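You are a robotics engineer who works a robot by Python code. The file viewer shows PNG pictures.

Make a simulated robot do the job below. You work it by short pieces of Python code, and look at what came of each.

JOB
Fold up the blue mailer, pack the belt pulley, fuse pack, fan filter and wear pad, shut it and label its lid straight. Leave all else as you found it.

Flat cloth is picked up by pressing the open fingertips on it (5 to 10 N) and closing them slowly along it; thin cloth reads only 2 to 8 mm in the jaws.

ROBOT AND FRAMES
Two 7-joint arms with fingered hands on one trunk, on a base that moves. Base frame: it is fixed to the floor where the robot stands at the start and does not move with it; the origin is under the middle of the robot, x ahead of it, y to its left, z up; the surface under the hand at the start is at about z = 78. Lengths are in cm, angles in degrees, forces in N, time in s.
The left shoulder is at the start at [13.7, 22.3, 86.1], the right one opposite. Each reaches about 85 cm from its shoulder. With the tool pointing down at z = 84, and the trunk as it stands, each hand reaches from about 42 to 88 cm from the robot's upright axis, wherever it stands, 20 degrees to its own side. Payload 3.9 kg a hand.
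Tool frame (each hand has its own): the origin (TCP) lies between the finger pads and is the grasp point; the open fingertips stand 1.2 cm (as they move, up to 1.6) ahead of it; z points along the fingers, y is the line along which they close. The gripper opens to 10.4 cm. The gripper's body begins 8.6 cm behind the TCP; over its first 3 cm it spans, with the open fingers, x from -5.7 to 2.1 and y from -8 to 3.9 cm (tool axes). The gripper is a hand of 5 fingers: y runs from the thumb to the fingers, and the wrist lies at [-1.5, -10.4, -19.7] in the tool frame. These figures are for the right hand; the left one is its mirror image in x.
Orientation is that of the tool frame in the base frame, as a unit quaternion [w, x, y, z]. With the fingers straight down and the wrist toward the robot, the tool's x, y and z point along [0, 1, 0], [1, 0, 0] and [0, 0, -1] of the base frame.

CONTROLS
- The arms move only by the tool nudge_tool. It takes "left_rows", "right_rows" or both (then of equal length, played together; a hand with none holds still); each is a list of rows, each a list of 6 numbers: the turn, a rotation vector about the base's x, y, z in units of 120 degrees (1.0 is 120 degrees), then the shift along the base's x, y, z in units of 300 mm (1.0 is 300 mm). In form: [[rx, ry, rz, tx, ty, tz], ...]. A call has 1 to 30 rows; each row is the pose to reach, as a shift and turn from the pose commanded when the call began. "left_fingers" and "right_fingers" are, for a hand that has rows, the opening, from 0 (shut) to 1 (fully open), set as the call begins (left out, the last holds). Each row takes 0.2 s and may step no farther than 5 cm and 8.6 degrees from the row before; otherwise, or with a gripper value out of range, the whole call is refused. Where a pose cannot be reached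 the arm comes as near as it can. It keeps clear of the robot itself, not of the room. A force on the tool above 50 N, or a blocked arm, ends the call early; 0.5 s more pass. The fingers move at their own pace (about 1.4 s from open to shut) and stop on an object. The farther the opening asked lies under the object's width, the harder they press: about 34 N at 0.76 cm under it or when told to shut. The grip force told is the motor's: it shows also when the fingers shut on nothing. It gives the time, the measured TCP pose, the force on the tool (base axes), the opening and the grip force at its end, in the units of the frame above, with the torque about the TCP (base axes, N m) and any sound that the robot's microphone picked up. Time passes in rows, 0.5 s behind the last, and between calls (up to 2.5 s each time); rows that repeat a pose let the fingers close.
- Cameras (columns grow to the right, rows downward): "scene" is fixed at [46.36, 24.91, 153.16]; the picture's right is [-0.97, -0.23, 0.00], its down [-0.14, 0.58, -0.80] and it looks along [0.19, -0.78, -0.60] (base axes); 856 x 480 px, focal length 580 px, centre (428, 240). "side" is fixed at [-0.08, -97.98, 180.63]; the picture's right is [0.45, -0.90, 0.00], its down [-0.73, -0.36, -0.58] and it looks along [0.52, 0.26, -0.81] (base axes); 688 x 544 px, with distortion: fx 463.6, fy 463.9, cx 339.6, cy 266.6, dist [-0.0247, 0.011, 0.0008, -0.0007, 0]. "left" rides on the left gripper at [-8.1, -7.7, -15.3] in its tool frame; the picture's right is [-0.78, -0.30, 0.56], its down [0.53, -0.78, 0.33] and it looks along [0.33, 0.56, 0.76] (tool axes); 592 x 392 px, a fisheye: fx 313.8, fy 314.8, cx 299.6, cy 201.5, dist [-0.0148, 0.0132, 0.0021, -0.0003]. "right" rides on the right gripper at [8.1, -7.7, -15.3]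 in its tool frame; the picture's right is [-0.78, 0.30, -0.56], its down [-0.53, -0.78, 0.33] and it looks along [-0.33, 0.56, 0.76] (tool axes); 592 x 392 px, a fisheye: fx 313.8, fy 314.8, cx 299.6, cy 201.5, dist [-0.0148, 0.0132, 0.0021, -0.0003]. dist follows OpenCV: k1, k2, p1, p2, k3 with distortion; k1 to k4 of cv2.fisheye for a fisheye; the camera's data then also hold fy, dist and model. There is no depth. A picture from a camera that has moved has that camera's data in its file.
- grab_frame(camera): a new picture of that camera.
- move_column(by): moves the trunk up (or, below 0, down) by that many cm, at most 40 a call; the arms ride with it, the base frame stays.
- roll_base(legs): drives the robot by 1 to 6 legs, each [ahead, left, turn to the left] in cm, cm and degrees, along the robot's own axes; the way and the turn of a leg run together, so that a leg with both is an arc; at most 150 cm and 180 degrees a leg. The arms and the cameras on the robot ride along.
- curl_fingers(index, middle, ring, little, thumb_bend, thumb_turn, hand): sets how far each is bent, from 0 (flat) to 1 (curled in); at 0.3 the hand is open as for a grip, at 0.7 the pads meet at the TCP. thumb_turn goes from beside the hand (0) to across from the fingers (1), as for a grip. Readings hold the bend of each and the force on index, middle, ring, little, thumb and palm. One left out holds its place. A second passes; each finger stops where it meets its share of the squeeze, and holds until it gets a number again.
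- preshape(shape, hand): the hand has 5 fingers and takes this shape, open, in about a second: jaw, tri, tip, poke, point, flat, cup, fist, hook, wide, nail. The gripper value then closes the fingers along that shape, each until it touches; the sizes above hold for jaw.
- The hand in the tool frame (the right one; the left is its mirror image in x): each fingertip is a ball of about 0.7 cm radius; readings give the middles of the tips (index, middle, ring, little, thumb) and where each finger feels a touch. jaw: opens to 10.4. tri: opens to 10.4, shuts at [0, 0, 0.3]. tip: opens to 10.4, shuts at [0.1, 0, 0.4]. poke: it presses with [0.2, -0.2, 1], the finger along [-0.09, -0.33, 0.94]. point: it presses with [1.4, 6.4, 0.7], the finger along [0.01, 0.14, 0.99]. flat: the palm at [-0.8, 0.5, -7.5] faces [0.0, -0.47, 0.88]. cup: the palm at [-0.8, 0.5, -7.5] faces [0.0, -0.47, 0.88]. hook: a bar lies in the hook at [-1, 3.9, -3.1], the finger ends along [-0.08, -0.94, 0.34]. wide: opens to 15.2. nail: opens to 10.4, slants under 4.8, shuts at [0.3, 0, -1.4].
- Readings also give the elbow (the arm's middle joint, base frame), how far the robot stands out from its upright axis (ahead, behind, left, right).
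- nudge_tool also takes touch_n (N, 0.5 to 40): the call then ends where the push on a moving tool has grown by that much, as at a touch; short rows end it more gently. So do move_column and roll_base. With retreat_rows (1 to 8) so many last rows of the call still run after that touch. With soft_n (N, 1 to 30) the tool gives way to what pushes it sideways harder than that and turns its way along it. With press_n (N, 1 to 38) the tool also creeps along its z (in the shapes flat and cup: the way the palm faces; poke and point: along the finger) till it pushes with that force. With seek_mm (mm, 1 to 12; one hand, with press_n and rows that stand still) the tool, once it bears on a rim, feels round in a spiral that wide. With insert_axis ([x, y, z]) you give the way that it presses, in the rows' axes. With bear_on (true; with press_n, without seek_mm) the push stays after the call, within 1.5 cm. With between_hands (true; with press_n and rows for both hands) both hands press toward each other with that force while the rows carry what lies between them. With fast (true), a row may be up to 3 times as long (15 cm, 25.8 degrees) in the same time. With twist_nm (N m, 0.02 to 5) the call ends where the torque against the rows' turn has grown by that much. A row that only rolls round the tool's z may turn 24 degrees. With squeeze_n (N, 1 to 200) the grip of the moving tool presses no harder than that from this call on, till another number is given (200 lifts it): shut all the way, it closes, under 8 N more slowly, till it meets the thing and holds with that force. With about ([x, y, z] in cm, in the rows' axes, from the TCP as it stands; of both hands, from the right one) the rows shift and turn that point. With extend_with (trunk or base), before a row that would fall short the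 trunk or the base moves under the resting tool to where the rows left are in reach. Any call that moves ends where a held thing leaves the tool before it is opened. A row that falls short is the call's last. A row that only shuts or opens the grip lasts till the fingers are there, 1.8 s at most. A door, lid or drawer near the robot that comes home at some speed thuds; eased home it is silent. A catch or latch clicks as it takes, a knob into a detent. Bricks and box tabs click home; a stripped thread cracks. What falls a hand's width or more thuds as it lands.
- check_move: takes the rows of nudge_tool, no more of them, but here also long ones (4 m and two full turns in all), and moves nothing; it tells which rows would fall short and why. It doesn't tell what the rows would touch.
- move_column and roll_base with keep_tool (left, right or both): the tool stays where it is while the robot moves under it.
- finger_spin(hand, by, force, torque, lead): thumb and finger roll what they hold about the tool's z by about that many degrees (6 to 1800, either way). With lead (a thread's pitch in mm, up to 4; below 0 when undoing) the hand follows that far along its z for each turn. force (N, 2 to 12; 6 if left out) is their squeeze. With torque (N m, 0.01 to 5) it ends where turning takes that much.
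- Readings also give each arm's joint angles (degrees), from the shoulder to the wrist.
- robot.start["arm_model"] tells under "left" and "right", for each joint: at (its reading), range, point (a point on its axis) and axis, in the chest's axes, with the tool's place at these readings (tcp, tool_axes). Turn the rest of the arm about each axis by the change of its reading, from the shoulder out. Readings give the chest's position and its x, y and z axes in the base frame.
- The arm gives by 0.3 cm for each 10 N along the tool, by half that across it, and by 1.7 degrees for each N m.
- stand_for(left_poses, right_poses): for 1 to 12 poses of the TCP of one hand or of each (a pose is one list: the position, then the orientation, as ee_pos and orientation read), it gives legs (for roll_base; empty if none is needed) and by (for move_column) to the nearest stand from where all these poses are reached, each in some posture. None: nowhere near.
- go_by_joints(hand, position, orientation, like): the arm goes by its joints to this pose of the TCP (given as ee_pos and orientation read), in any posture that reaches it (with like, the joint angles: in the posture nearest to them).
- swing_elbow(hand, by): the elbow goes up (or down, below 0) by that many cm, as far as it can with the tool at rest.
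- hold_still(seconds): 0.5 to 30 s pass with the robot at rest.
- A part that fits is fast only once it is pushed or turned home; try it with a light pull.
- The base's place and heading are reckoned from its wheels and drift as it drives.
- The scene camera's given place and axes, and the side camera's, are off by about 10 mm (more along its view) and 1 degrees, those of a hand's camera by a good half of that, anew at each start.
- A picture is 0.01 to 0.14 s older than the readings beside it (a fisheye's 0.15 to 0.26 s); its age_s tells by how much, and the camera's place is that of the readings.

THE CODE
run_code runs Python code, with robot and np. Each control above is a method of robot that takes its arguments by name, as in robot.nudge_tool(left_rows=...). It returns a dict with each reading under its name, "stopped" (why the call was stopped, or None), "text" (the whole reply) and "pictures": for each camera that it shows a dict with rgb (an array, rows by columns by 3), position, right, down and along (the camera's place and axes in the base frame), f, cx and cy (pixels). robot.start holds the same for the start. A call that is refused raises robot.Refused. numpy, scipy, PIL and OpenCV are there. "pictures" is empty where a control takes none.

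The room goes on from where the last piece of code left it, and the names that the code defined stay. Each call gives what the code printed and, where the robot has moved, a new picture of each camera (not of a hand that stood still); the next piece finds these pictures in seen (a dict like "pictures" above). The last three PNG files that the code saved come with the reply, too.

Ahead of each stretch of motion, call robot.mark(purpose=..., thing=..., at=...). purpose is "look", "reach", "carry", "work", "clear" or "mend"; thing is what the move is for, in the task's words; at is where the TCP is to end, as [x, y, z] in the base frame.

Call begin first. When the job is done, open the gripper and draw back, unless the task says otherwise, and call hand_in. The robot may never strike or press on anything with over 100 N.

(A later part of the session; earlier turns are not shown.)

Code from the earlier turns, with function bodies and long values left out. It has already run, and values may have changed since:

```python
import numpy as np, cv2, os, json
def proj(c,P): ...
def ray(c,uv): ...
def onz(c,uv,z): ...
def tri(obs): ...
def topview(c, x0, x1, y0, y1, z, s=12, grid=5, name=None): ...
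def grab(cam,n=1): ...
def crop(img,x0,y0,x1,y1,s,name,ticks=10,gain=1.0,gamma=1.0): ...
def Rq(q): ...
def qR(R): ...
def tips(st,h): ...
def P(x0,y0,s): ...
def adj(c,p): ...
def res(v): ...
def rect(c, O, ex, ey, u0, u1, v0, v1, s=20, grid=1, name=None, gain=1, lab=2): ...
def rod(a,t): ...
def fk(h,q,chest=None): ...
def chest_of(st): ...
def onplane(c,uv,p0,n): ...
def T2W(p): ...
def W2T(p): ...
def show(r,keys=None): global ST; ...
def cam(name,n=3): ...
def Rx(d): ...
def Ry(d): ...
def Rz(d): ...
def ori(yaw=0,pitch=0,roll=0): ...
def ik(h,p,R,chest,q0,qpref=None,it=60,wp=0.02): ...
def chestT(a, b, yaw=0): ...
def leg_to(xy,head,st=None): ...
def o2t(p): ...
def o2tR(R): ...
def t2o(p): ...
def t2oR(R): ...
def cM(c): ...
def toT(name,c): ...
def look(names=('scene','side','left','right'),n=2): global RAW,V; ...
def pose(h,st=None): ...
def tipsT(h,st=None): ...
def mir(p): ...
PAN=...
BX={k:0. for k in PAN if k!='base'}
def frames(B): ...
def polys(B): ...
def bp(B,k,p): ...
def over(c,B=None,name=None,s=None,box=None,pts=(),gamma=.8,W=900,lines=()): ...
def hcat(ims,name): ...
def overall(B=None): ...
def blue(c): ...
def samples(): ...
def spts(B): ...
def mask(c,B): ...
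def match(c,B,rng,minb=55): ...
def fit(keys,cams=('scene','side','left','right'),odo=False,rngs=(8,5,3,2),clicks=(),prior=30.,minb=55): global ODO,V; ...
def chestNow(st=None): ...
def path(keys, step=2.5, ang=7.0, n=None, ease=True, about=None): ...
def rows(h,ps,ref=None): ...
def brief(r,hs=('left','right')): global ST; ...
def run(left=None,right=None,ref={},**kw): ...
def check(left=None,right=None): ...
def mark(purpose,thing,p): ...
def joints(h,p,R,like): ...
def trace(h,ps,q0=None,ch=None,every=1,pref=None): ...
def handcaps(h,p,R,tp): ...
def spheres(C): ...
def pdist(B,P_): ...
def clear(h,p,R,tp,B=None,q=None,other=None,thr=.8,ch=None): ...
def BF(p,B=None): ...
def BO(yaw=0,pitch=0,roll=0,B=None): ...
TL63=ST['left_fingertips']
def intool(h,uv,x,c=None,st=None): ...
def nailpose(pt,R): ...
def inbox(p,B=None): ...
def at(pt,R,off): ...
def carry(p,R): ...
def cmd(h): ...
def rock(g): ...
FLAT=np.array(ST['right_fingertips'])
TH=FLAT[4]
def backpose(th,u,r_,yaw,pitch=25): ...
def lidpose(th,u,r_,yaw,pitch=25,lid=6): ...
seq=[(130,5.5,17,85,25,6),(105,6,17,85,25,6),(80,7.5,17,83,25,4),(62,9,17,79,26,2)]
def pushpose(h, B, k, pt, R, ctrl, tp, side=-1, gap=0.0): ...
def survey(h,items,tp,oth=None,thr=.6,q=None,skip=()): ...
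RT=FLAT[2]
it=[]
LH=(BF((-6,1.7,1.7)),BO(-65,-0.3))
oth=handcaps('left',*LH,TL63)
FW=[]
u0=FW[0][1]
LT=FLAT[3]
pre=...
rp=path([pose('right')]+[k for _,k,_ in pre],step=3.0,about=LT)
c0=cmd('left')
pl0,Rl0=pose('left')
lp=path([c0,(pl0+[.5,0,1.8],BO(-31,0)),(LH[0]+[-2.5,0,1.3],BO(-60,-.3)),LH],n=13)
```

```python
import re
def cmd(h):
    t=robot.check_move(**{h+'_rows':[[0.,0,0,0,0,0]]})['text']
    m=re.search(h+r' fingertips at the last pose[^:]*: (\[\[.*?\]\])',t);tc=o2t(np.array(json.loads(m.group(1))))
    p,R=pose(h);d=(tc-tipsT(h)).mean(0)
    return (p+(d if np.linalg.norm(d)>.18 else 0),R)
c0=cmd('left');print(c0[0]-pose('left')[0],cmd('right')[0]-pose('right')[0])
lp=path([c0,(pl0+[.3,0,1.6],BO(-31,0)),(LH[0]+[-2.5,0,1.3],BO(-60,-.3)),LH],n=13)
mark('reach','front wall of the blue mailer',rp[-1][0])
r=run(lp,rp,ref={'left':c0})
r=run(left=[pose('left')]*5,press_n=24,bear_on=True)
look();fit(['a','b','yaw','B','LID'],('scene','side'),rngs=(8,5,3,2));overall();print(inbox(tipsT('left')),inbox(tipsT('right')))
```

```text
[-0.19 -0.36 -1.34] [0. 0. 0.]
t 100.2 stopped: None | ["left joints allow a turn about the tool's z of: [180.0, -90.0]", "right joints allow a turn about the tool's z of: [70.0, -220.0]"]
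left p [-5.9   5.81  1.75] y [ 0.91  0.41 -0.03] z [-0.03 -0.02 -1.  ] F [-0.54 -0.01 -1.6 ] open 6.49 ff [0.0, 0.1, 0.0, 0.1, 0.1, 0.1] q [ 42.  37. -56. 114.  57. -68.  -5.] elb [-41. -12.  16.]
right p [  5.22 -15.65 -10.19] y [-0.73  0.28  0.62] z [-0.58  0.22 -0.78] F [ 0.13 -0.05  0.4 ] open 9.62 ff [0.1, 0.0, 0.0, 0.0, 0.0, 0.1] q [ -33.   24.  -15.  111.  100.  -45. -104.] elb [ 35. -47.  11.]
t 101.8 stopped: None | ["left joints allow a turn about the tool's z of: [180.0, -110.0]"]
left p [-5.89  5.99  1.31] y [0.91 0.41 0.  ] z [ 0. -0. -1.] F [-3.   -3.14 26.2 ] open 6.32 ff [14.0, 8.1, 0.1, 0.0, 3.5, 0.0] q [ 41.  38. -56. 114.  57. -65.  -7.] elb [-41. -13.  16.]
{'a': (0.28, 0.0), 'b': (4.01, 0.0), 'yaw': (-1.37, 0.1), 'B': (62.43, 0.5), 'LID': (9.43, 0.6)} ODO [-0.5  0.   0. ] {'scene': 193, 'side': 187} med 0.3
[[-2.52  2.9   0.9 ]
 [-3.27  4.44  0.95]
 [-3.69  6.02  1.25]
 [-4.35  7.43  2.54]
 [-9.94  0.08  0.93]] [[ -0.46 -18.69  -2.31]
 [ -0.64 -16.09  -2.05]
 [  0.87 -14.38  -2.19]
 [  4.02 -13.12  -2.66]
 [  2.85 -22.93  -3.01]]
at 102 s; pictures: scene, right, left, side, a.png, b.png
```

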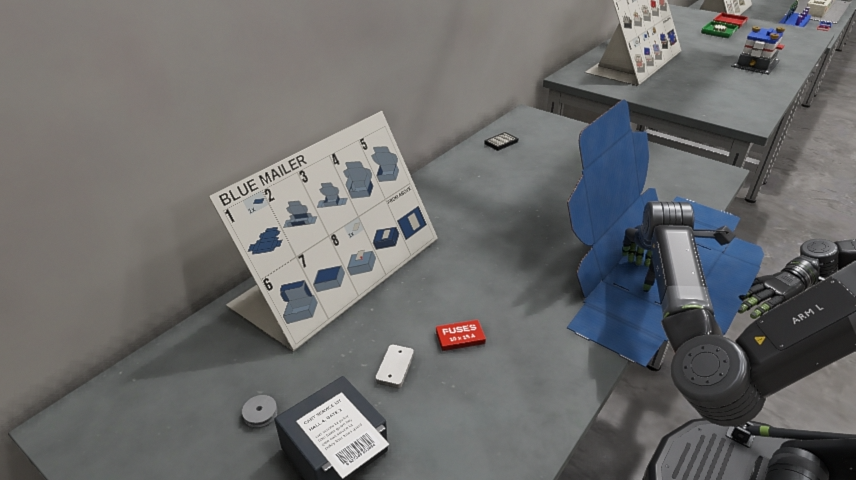

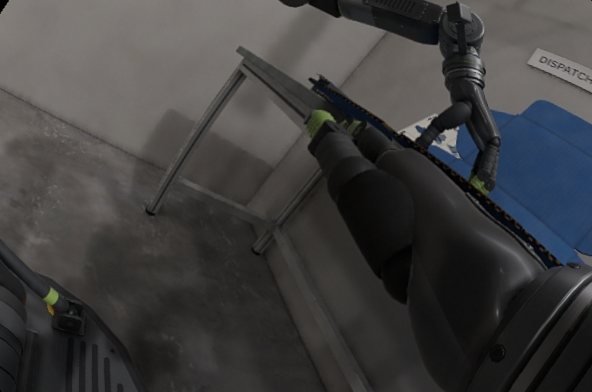

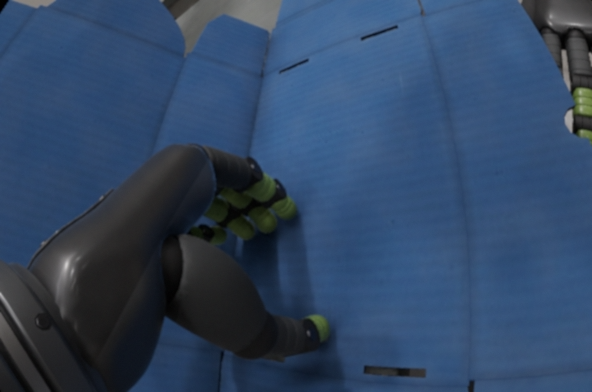

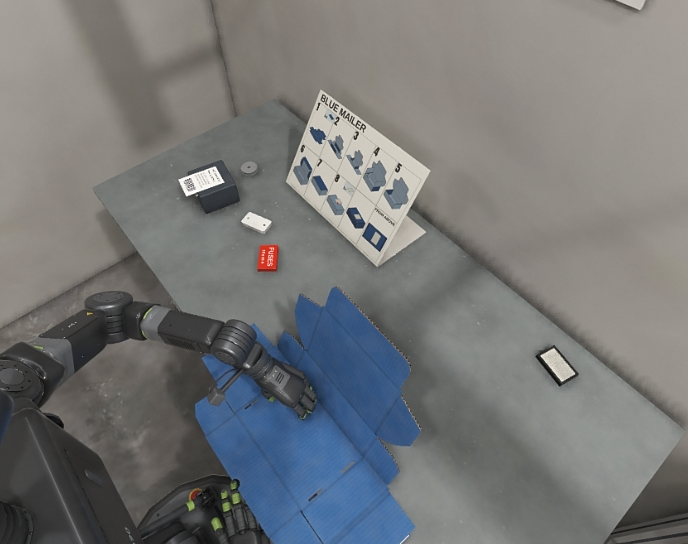

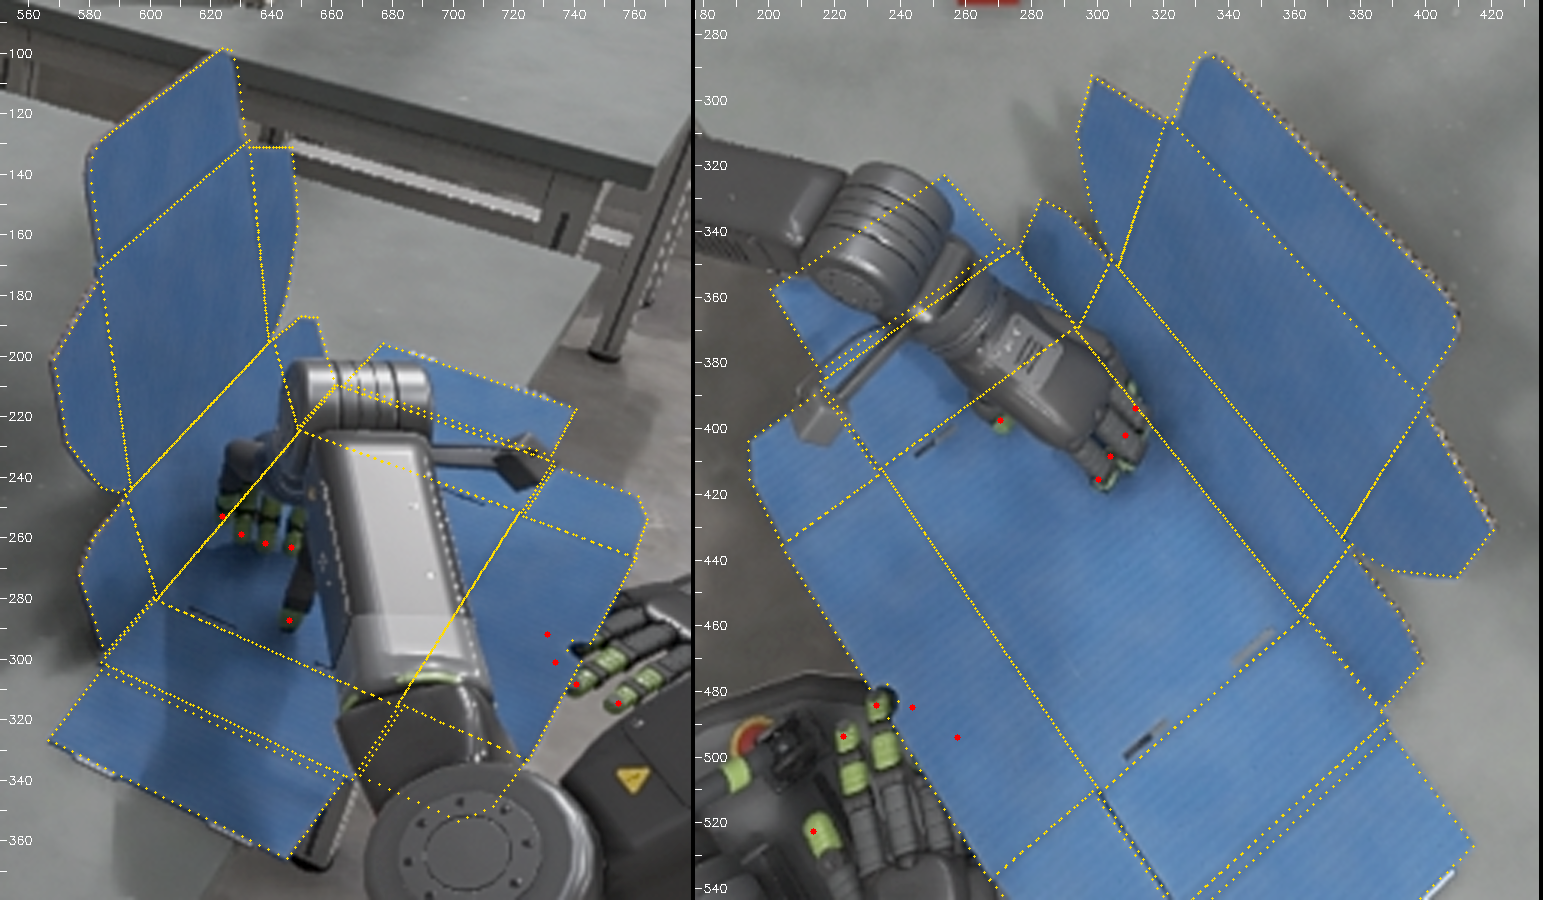

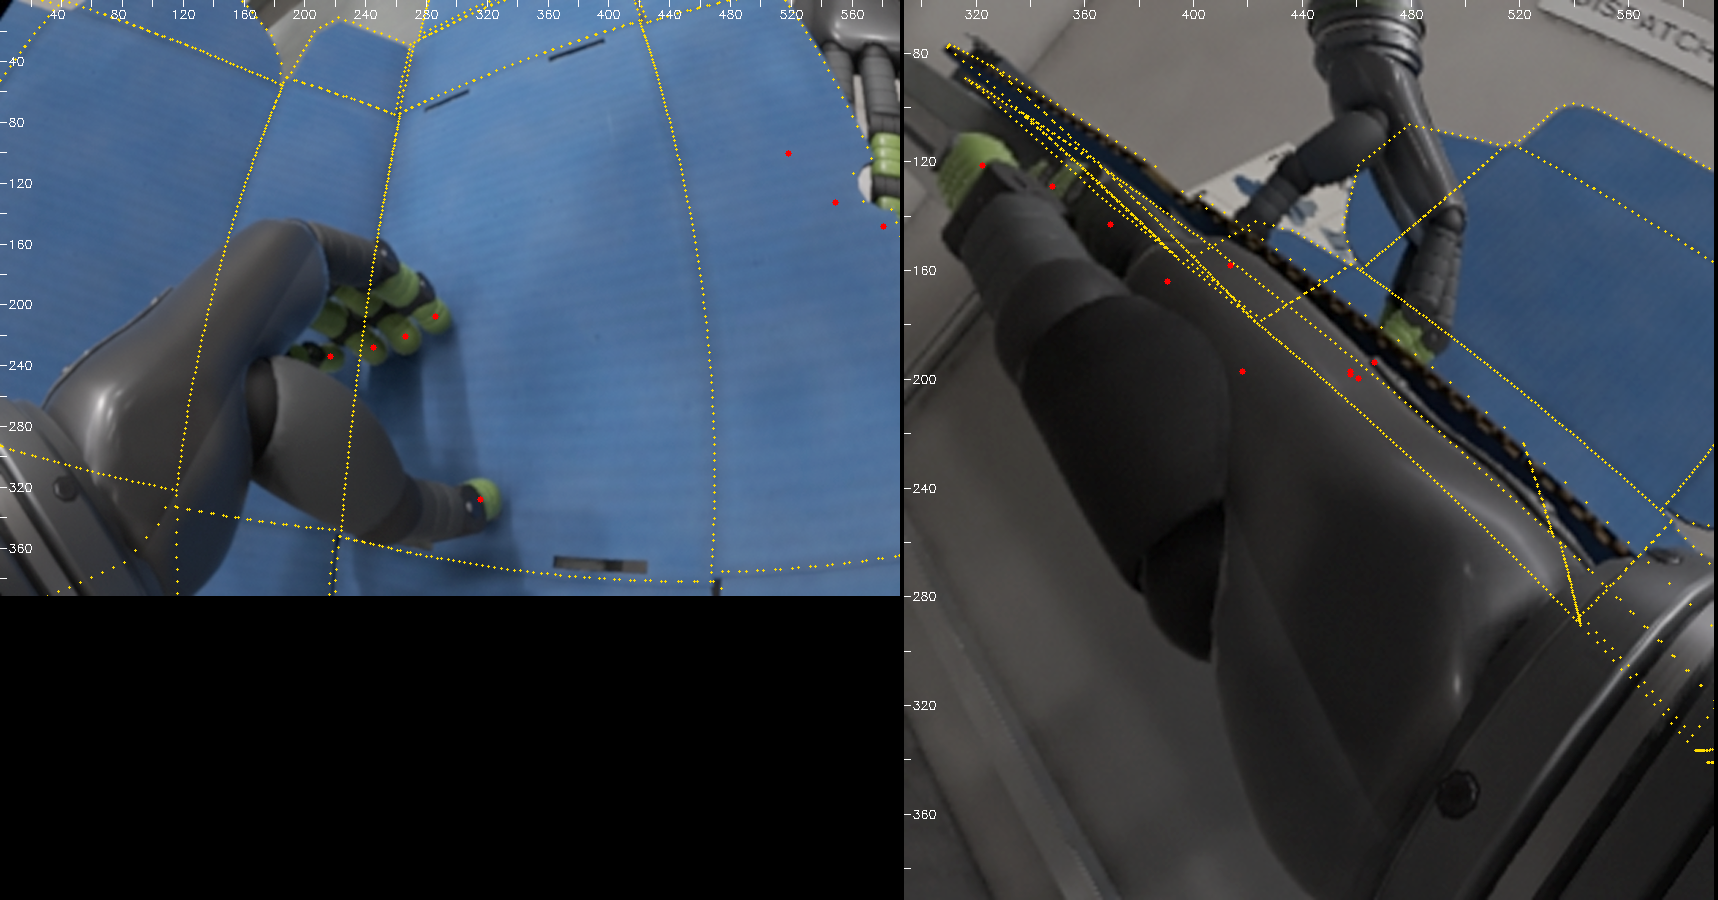

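```python
FW=[]
for th,u,r_,yw,pt in[(0,4,5.0,70,38),(20,4,5.3,70,36),(45,4,5.6,69,32),(70,4,6,68,28),(95,4,6.1,67,24),(112,4.3,6.1,66,22),(130,4.5,6.1,65,20)]:
    B=dict(BX,F=th);FW.append((th,pushpose('right',B,'F',(u,-8-r_),BO(yw,pt),FLAT[3],FLAT),B))
rp=path([pose('right')]+[k for _,k,_ in FW],step=1.3,about=LT)
mark('work','front wall of the blue mailer',rp[-1][0])
r=run(right=rp+[rp[-1]]);print(r['right_touch'])
r=robot.hold_still(seconds=3);brief(r,['right'])
BX.update(F=128)
look();fit(['a','b','yaw','B','LID','F','EFL','EFR'],('scene','side','left','right'),rngs=(8,5,3,2));overall()
```

```text
t 105.1 stopped: None | ["right joints allow a turn about the tool's z of: [50.0, -270.0]"]
right p [ 7.41 -8.55 -0.46] y [-0.84  0.41  0.35] z [-0.31  0.16 -0.94] F [ 0.12 -3.32  0.7 ] open 9.62 ff [0.0, 0.0, 0.1, 3.1, 0.1, 0.1] q [-20.  27. -14. 135.  54. -58. -42.] elb [ 37. -41.   9.]
[None, None, None, [-6.2, 8.53, -4.29], None]
t 108.1 stopped: None | []
right p [ 7.42 -8.56 -0.56] y [-0.84  0.41  0.35] z [-0.31  0.16 -0.94] F [-0.02 -1.97  1.9 ] open 9.62 ff [0.0, 0.1, 0.0, 3.1, 0.0, 0.0] q [-20.  27. -14. 135.  54. -58. -42.] elb [ 36. -41.   9.]
{'a': (0.62, 0.0), 'b': (4.41, 0.0), 'yaw': (0.65, 0.1), 'B': (60.29, 0.4), 'LID': (10.47, 0.6), 'F': (124.1, 1.5), 'EFL': (-2.01, 1.4), 'EFR': (-1.1, 1.4)} ODO [-0.5  0.   0. ] {'scene': 166, 'side': 208, 'left': 62, 'right': 63} med 0.38
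at 108 s; pictures: scene, right, side, a.png, b.png
```

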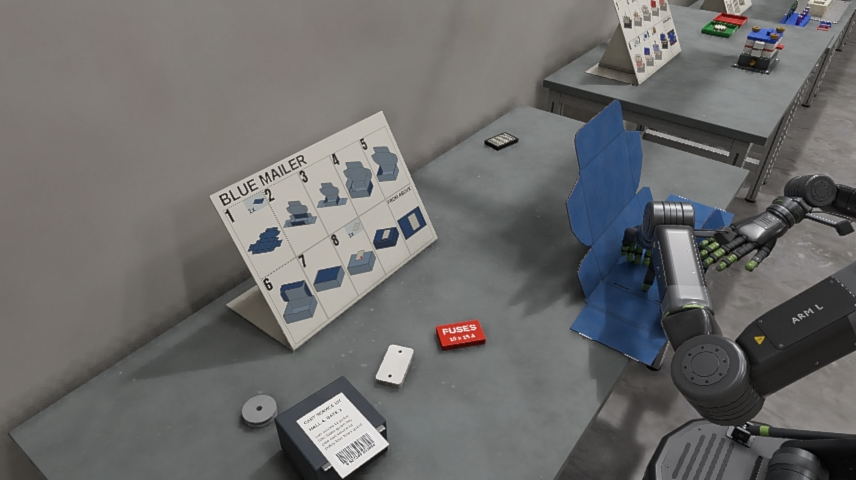

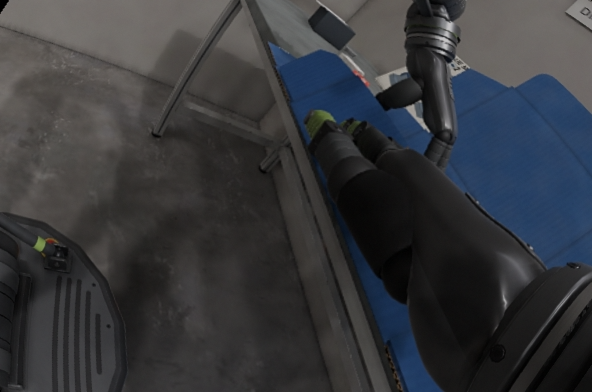

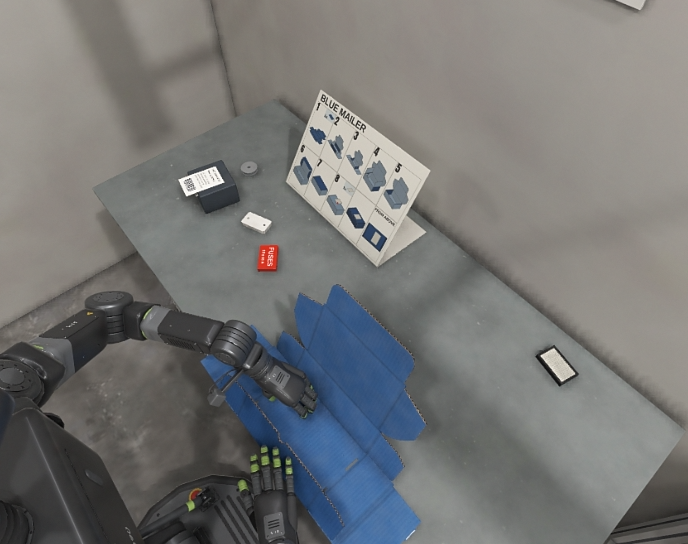

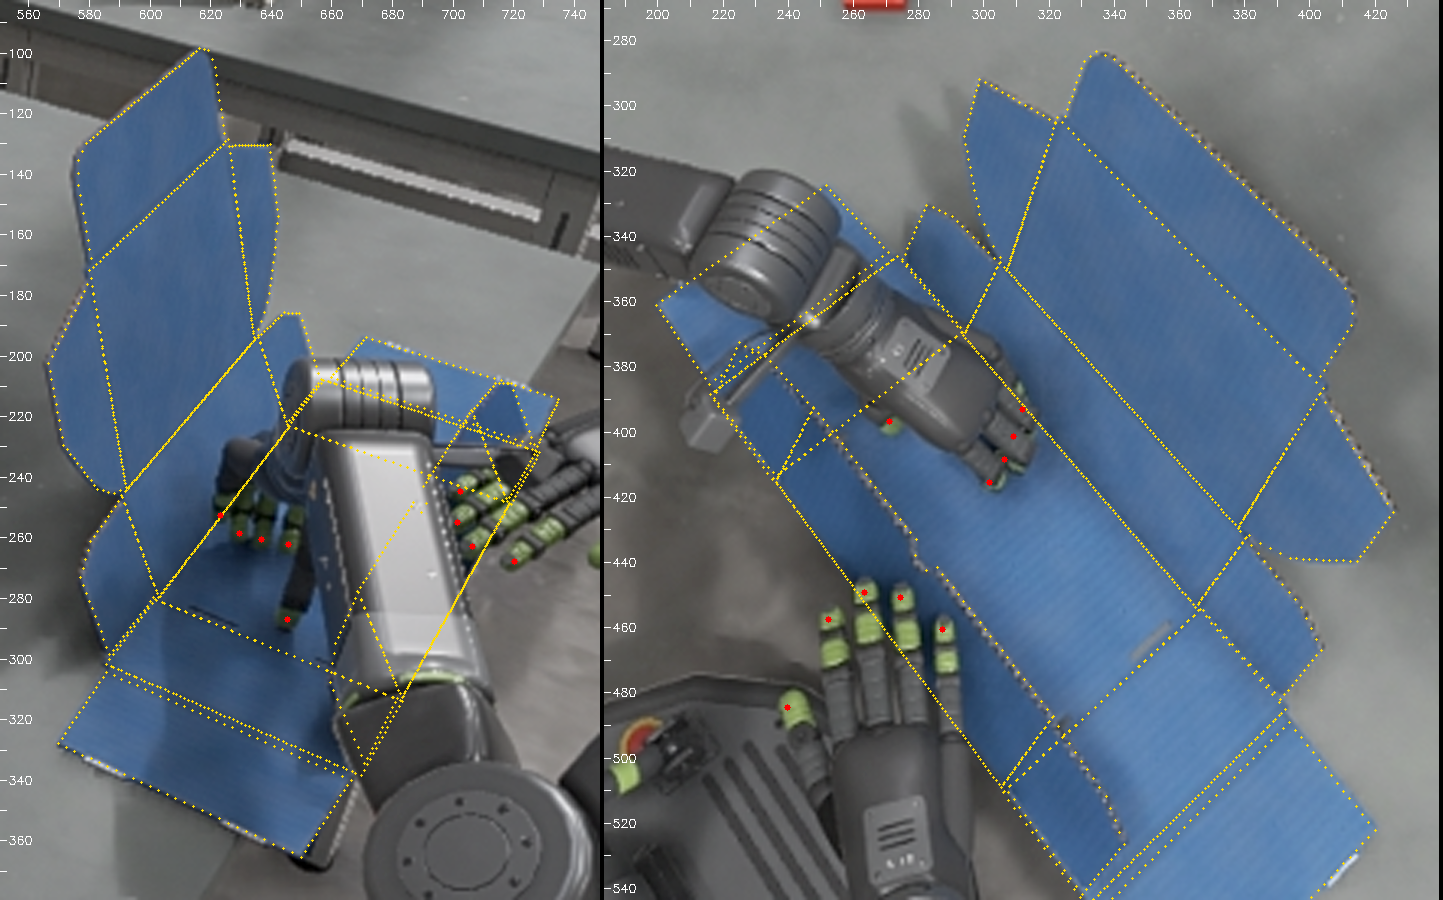

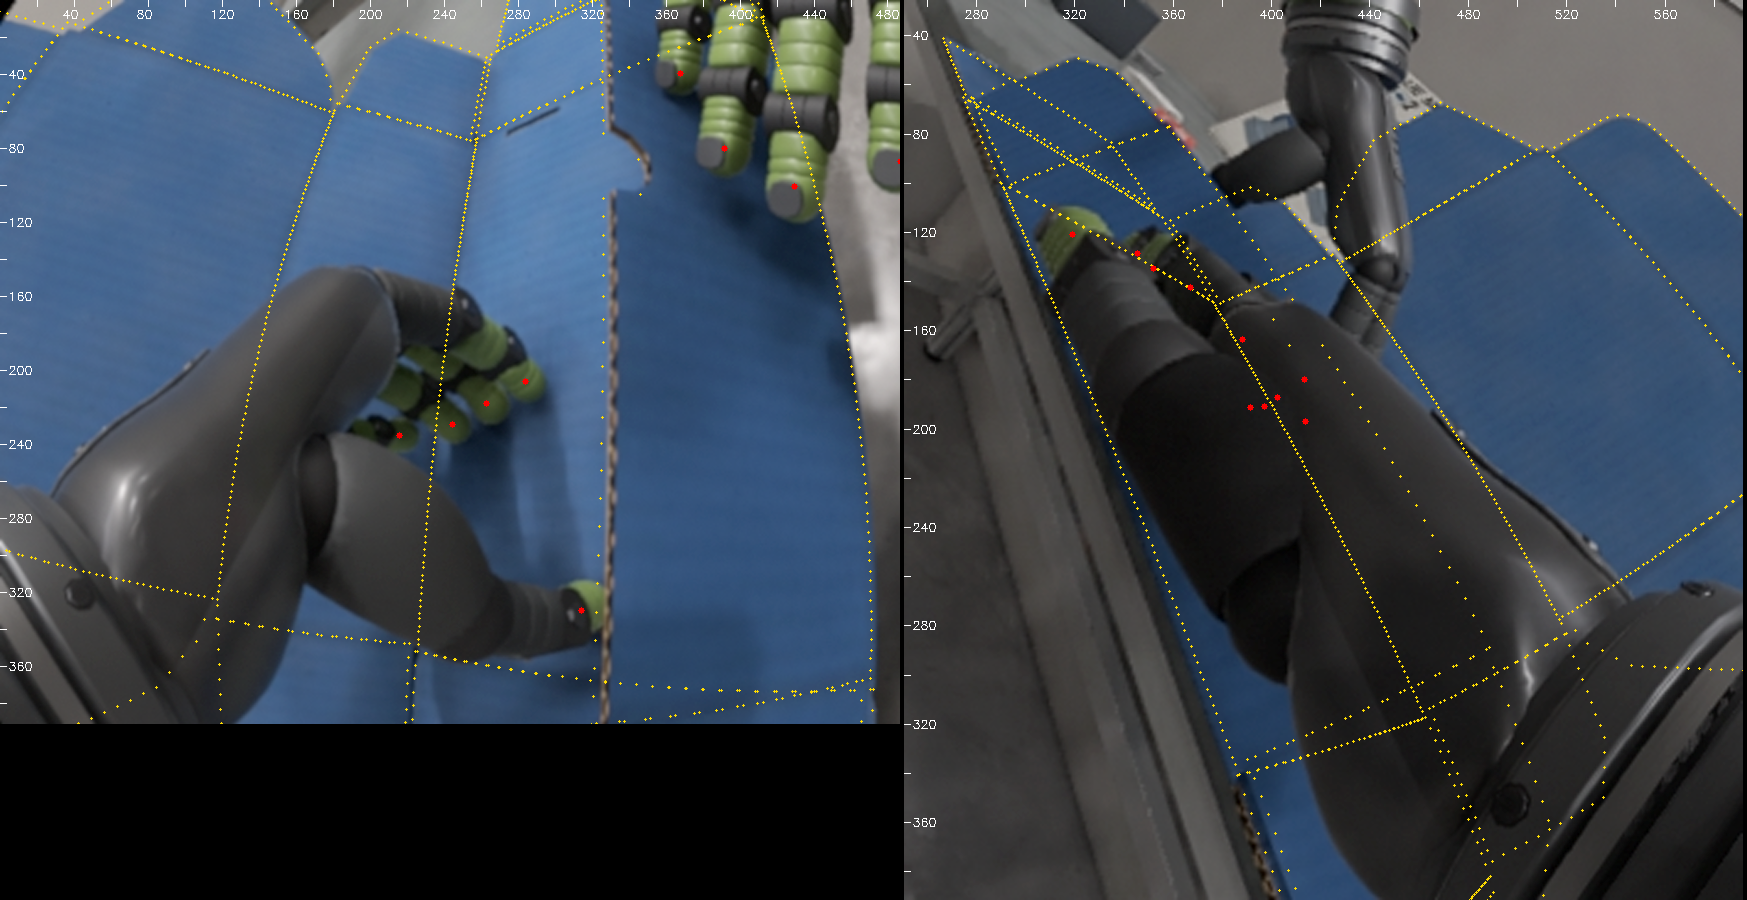

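```python
BX.update(EFL=0,EFR=0)
ks=[]
for th,u,r_,yw,pt in[(105,6,6.1,66,22),(80,8,6,66,24),(58,10,6,66,25),(42,12,6,66,25)]:
    B=dict(BX,F=th);ks.append(pushpose('right',B,'F',(min(u,11.5),-8-r_),BO(yw,pt),FLAT[3],FLAT))
ks[-1]=(ks[-1][0]+[3,-.6,0.6],ks[-1][1])
rp=path([pose('right')]+ks,step=2.2,about=LT);trace('right',rp,every=3)
mark('clear','front wall of the blue mailer',rp[-1][0])
r=run(right=rp)
r=robot.curl_fingers(middle=1,ring=1,little=1,hand='right');brief(r,['right']);IDX=np.array(r['right_fingertips']);print(IDX,r['right_bend'])
BX.update(F=58)
look();fit(['a','b','yaw','B','LID','F'],('scene','side','left'),rngs=(12,8,5,3,2));overall()
```

```text
0 [-21.  30. -12. 135.  59. -57. -43.] 0.0 0.0 elb [ 38. -41.  10.] wr [ 24. -15.  15.]
3 [-35.  39.  -3. 135.  77. -46. -60.] 0.0 0.0 elb [ 42. -46.  15.] wr [ 29. -19.  13.]
6 [-47.  40.   7. 131.  94. -46. -79.] 0.0 0.0 elb [ 43. -50.  19.] wr [ 34. -22.  11.]
7 [-48.  39.  10. 130.  96. -49. -81.] 0.0 0.0 elb [ 43. -50.  19.] wr [ 35. -22.  11.]
t 110.3 stopped: None | ["right joints allow a turn about the tool's z of: [70.0, -170.0]"]
right p [ 17.85 -16.35  -2.4 ] y [-0.83  0.36  0.42] z [-0.39  0.16 -0.91] F [-0.5  -0.11 -0.7 ] open 9.62 ff [0.0, 0.0, 0.0, 0.0, 0.0, 0.0] q [-48.  40.   9. 131.  95. -47. -81.] elb [ 43. -50.  20.]
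t 111.6 stopped: None | []
right p [ 17.86 -16.36  -2.4 ] y [-0.83  0.36  0.42] z [-0.38  0.16 -0.91] F [ 0.24 -0.55  0.4 ] open 3.91 ff [0.0, 0.1, 0.0, 0.0, 0.0, 0.0] q [-48.  40.   9. 131.  95. -47. -81.] elb [ 43. -49.  20.]
[[ 1.2   9.6  -2.44]
 [-1.06  3.31  0.94]
 [-3.13  3.08  0.45]
 [-5.58  2.69 -1.09]
 [ 4.07  5.56 -4.72]] [0.0, 0.47, 0.5, 0.54, 0.73, 0.18]
{'a': (0.62, 0.0), 'b': (4.48, 0.0), 'yaw': (0.75, 0.1), 'B': (61.18, 0.5), 'LID': (9.56, 0.7), 'F': (68.6, 0.4)} ODO [-0.5  0.   0. ] {'scene': 201, 'side': 199, 'left': 40} med 0.37
at 112 s; pictures: scene, right, side, a.png, b.png
```

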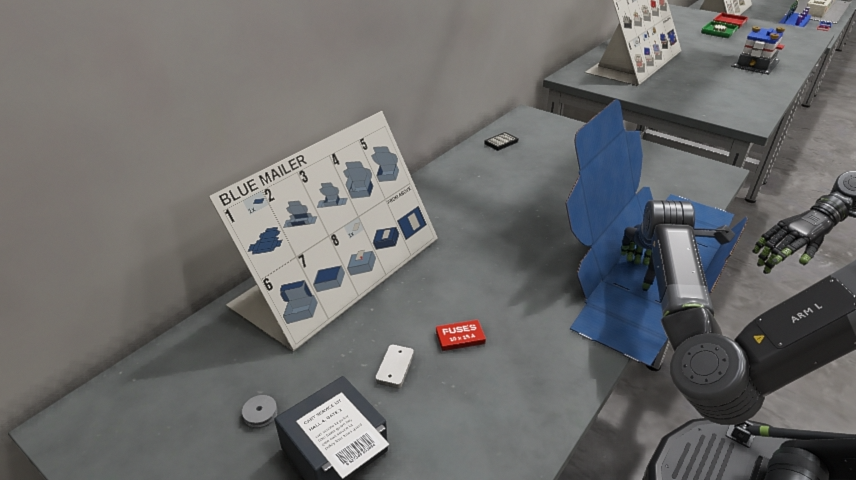

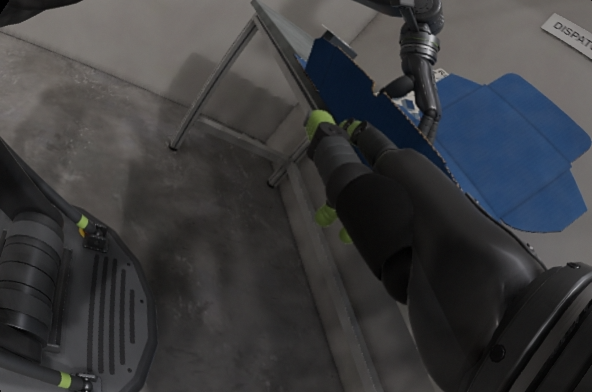

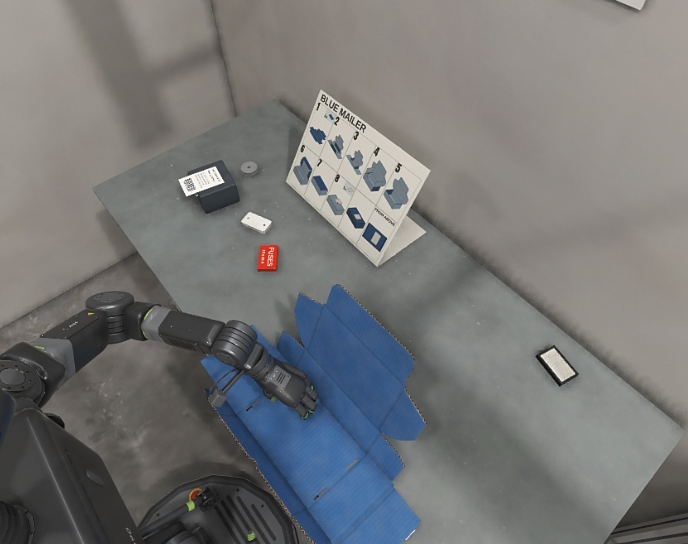

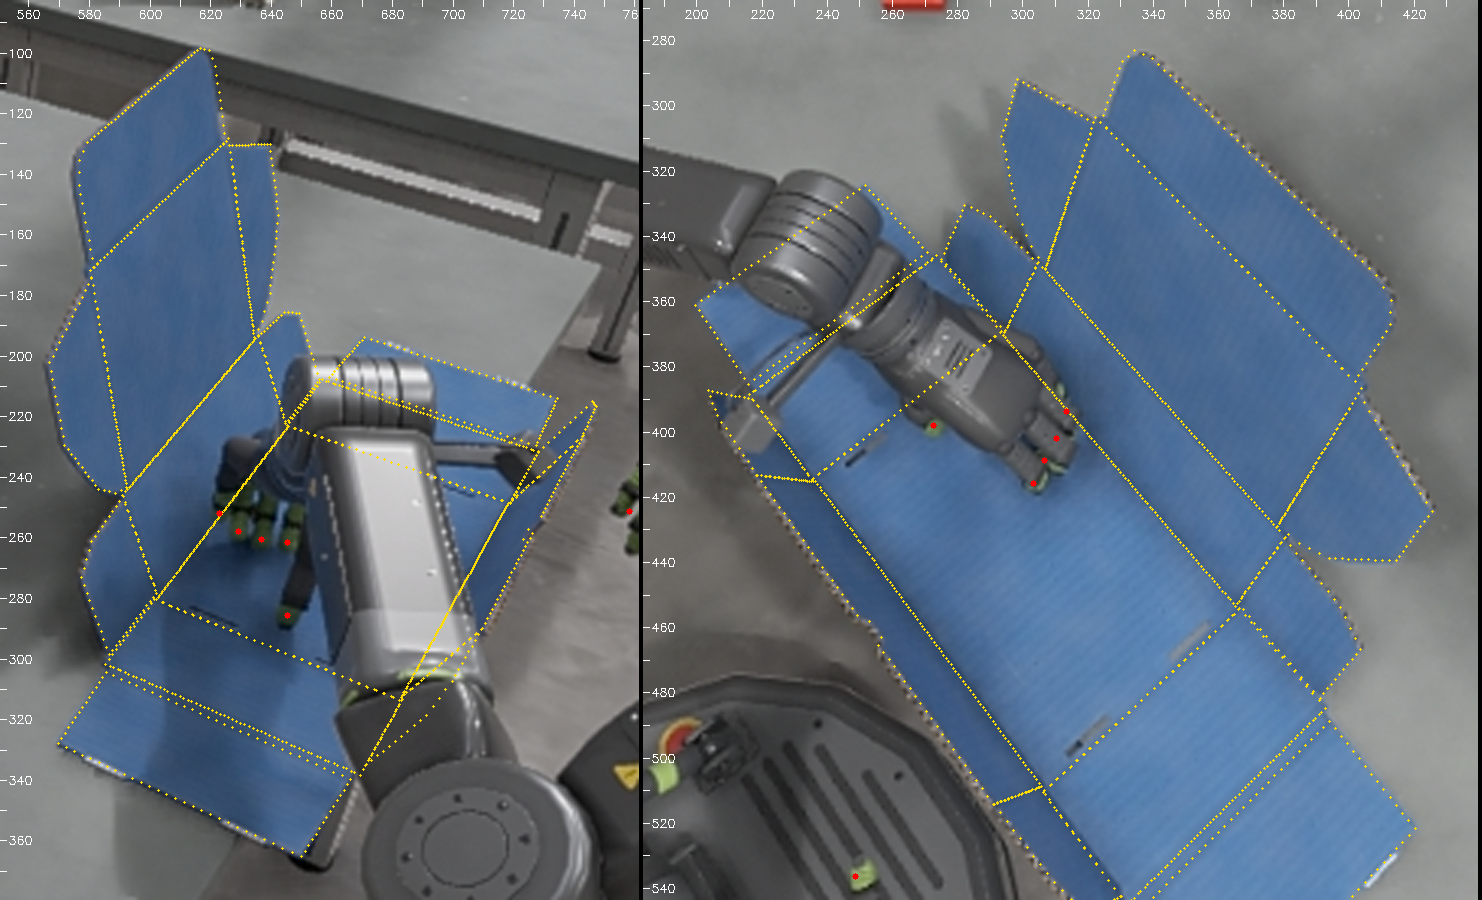

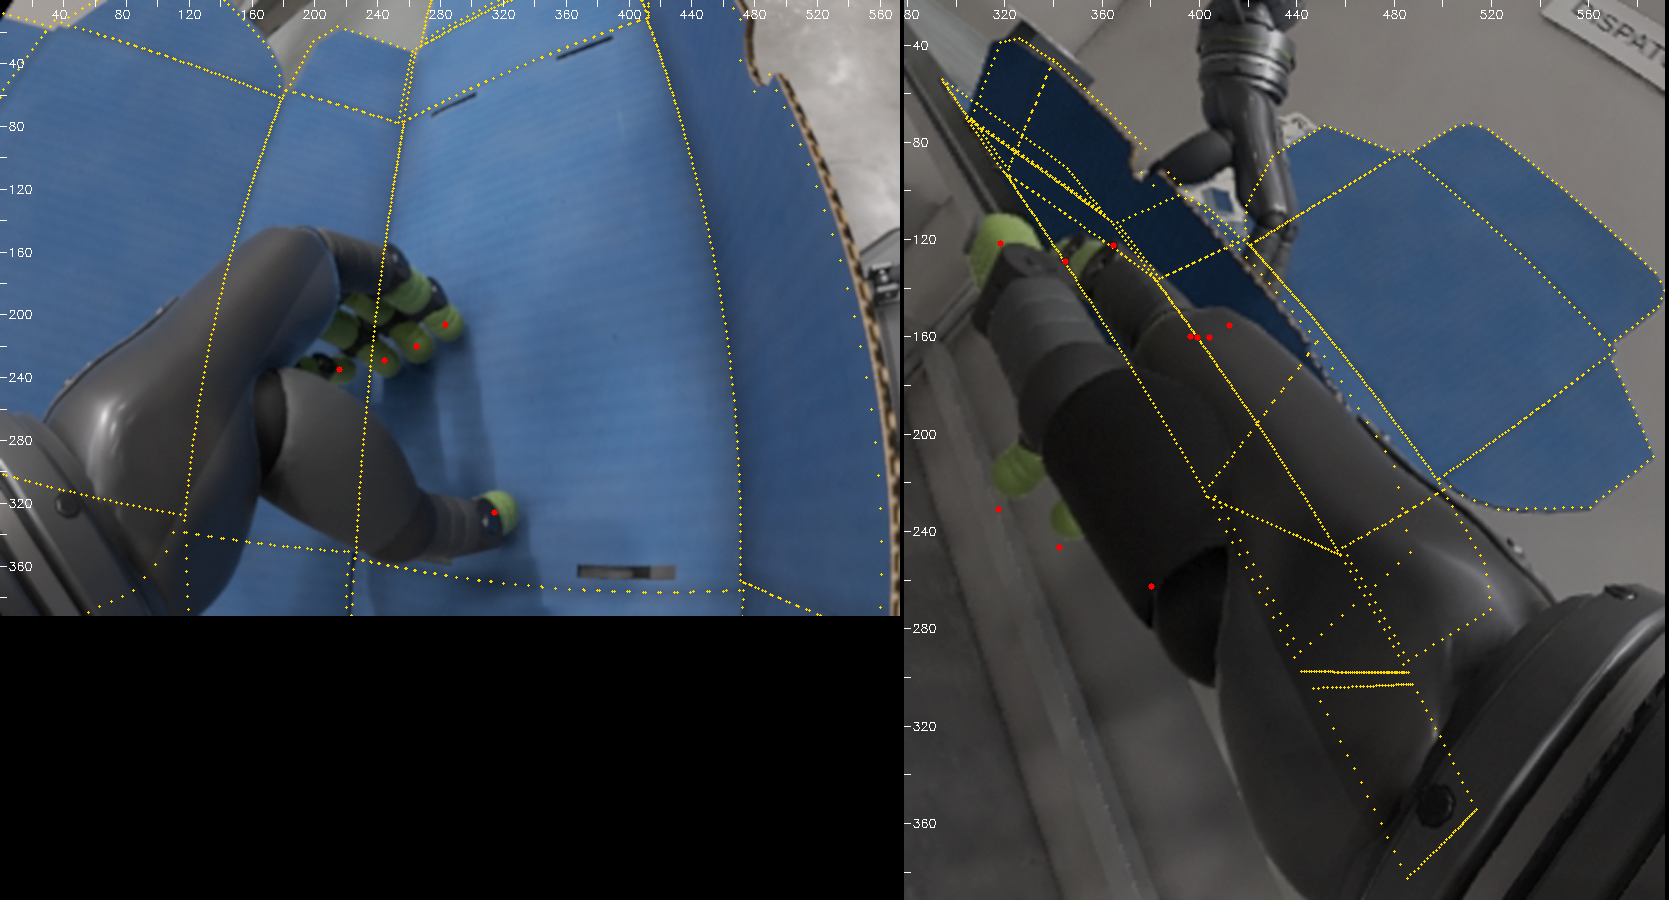

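```python
rr=robot.grab_frame(camera='side');print(rr.get('right_fingertips'),rr.get('right_bend'))
BX['F']=67
JAW=np.array([[-0.61,5.8,0.28],[1.15,5.95,0.42],[2.76,5.95,0.01],[4.3,5.68,-1.9],[0,-5.95,0.19]]);MID=np.array([0.27,5.88,0.35])
JW=JAW.copy();JW[4]=[0,-7.9,-1.0]
for yw in(-10,-20):
    LH=at(BF((-5.5,-1.4,0.92)),BO(yw,-15),MID)
    survey('left',[(yw,LH,BX)],JW,thr=1.2,skip=('base','table'))
    JC=JAW.copy();JC[4]=[0,-2.2,0.35];survey('left',[(yw,LH,dict(BX,F=90,B=90))],JC,thr=1.2,skip=('base','table'))
pl0,Rl0=pose('left')
LH=at(BF((-5.5,-1.4,1.3)),BO(-12,-15),MID)
up=(LH[0]+[0,1.5,5.5],LH[1])
lp=path([pose('left'),(pl0+[0,-.2,4.5],BO(-60,-4)),(pl0+[-.5,-4.5,7.5],BO(-35,-11)),up],step=2.2);check(left=lp);trace('left',lp,every=3)
print([ (i,c) for i,c in enumerate(clear('left',p,R,JAW,BX,thr=.7) for p,R in lp) if c])
```

```text
None None
-10 [  41.   27.  -64.  130.   29. -107.   67.] 0.0 elb [-36. -12.  13.] wr [-8. -7. 25.] {'th/F': 0.7}
-10 [  41.   27.  -64.  130.   29. -107.   67.] 0.0 elb [-36. -12.  13.] wr [-8. -7. 25.] {'th/F': -0.3}
-20 [  42.   31.  -64.  130.   33. -101.   57.] 0.0 elb [-38. -12.  14.] wr [-9. -7. 25.] {'th/F': 0.4}
-20 [  42.   31.  -64.  130.   33. -101.   57.] 0.0 elb [-38. -12.  14.] wr [-9. -7. 25.] {'th/F': -0.5}
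every row is in reach
left fingertips at the last pose, as now bent (base frame): [[19.9, -72.0, 84.0], [20.7, -70.5, 84.0], [21.8, -69.3, 84.3], [23.1, -68.3, 85.4], [14.0, -67.1, 86.4]]
0 [ 43.  37. -56. 114.  55. -68.  -3.] 0.0 0.0 elb [-41. -12.  16.] wr [-15.   3.  22.]
3 [ 50.  35. -57. 121.  52. -81.  18.] 0.0 0.0 elb [-40. -10.  18.] wr [-13.   1.  28.]
6 [ 56.  34. -64. 129.  48. -93.  47.] 0.0 0.0 elb [-39.  -8.  20.] wr [-11.  -3.  30.]
9 [ 66.  32. -76. 131.  49. -99.  76.] 0.0 0.0 elb [-38.  -5.  24.] wr [-9. -5. 30.]
10 [ 70.  32. -80. 131.  51. -98.  82.] 0.0 0.0 elb [-38.  -4.  25.] wr [-8. -6. 30.]
[]
at 112 s; pictures: scene, side
```

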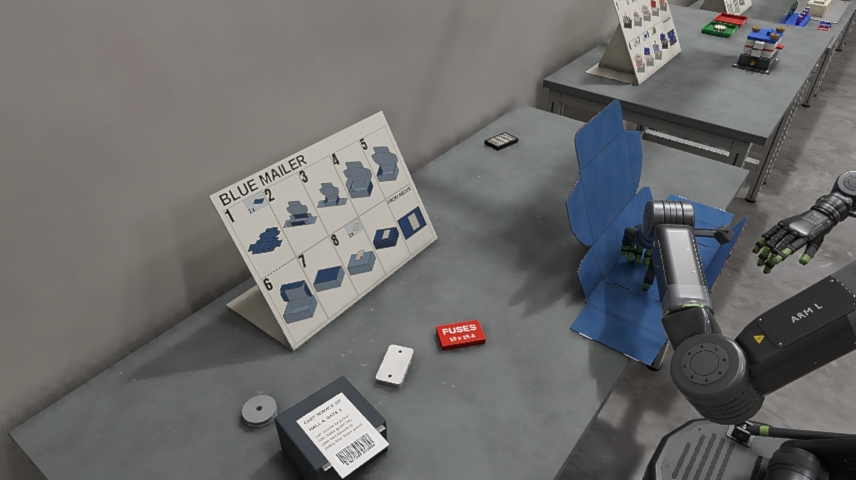

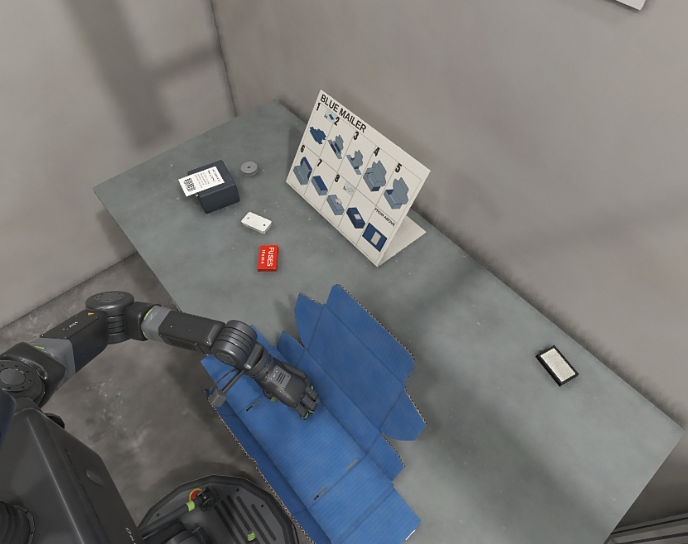

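```python
c0=cmd('left')
lp=path([c0,(pl0+[0,-.2,4.5],BO(-60,-4)),(pl0+[-.5,-4.5,7.5],BO(-35,-11)),up],step=2.2)
mark('reach','front wall of the blue mailer',LH[0])
r=run(left=lp,left_fingers=1.0,ref={'left':c0})
r=robot.curl_fingers(thumb_bend=0.12,hand='left');brief(r);print(r['left_fingertips'],r['left_bend'],r['right_fingertips'],r['right_bend'])
JW=np.array(r['left_fingertips']);MID=JW[:2].mean(0)
LH=at(BF((-5.5,-1.4,1.3)),BO(-12,-15),MID)
lp=path([pose('left'),(LH[0]+[0,0.2,2.5],LH[1]),LH],step=1.5)
print([ (i,c) for i,c in enumerate(clear('left',p,R,JW,BX,thr=.6) for p,R in lp) if c])
```

```text
t 114.4 stopped: None | ["left joints allow a turn about the tool's z of: [240.0, -130.0]"]
left p [-5.66 -0.96  8.77] y [ 0.2   0.94 -0.29] z [-0.04 -0.29 -0.96] F [0.55 0.24 0.2 ] open 10.3 ff [0.0, 0.0, 0.0, 0.1, 0.0, 0.0] q [  54.   28.  -64.  131.   45. -109.   71.] elb [-36.  -7.  18.]
t 115.5 stopped: None | []
left p [-5.63 -0.97  8.75] y [ 0.19  0.94 -0.29] z [-0.04 -0.28 -0.96] F [-0.16 -0.39  0.6 ] open 11.38 ff [0.0, 0.0, 0.0, 0.0, 0.0, 0.0] q [  54.   28.  -64.  131.   45. -109.   71.] elb [-36.  -7.  18.]
right p [ 17.86 -16.3   -2.42] y [-0.83  0.36  0.42] z [-0.39  0.16 -0.91] F [-0.05  0.63  0.1 ] open 3.87 ff [0.0, 0.0, 0.0, 0.0, 0.1, 0.0] q [-48.  40.   9. 131.  95. -47. -81.] elb [ 43. -50.  20.]
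[[-0.59, 5.64, 0.36], [1.04, 5.89, 0.34], [2.81, 5.92, 0.05], [4.32, 5.67, -1.94], [0.13, -7.02, -0.36]] [0.31, 0.3, 0.3, 0.3, 0.2, 0.97] [[1.2, 9.6, -2.44], [-0.93, -0.71, -5.74], [-2.54, -1.04, -6.27], [-3.82, -0.99, -6.74], [3.96, 5.56, -4.69]] [0.0, 1.0, 1.0, 1.0, 0.33, 0.26]
[(3, {'th/F': 0.3}), (4, {'f0/base': 0.4, 'f1/base': 0.4, 'th/F': -0.1, 'f0/table': 0.6, 'f1/table': 0.5})]
at 116 s; pictures: scene, left, side
```

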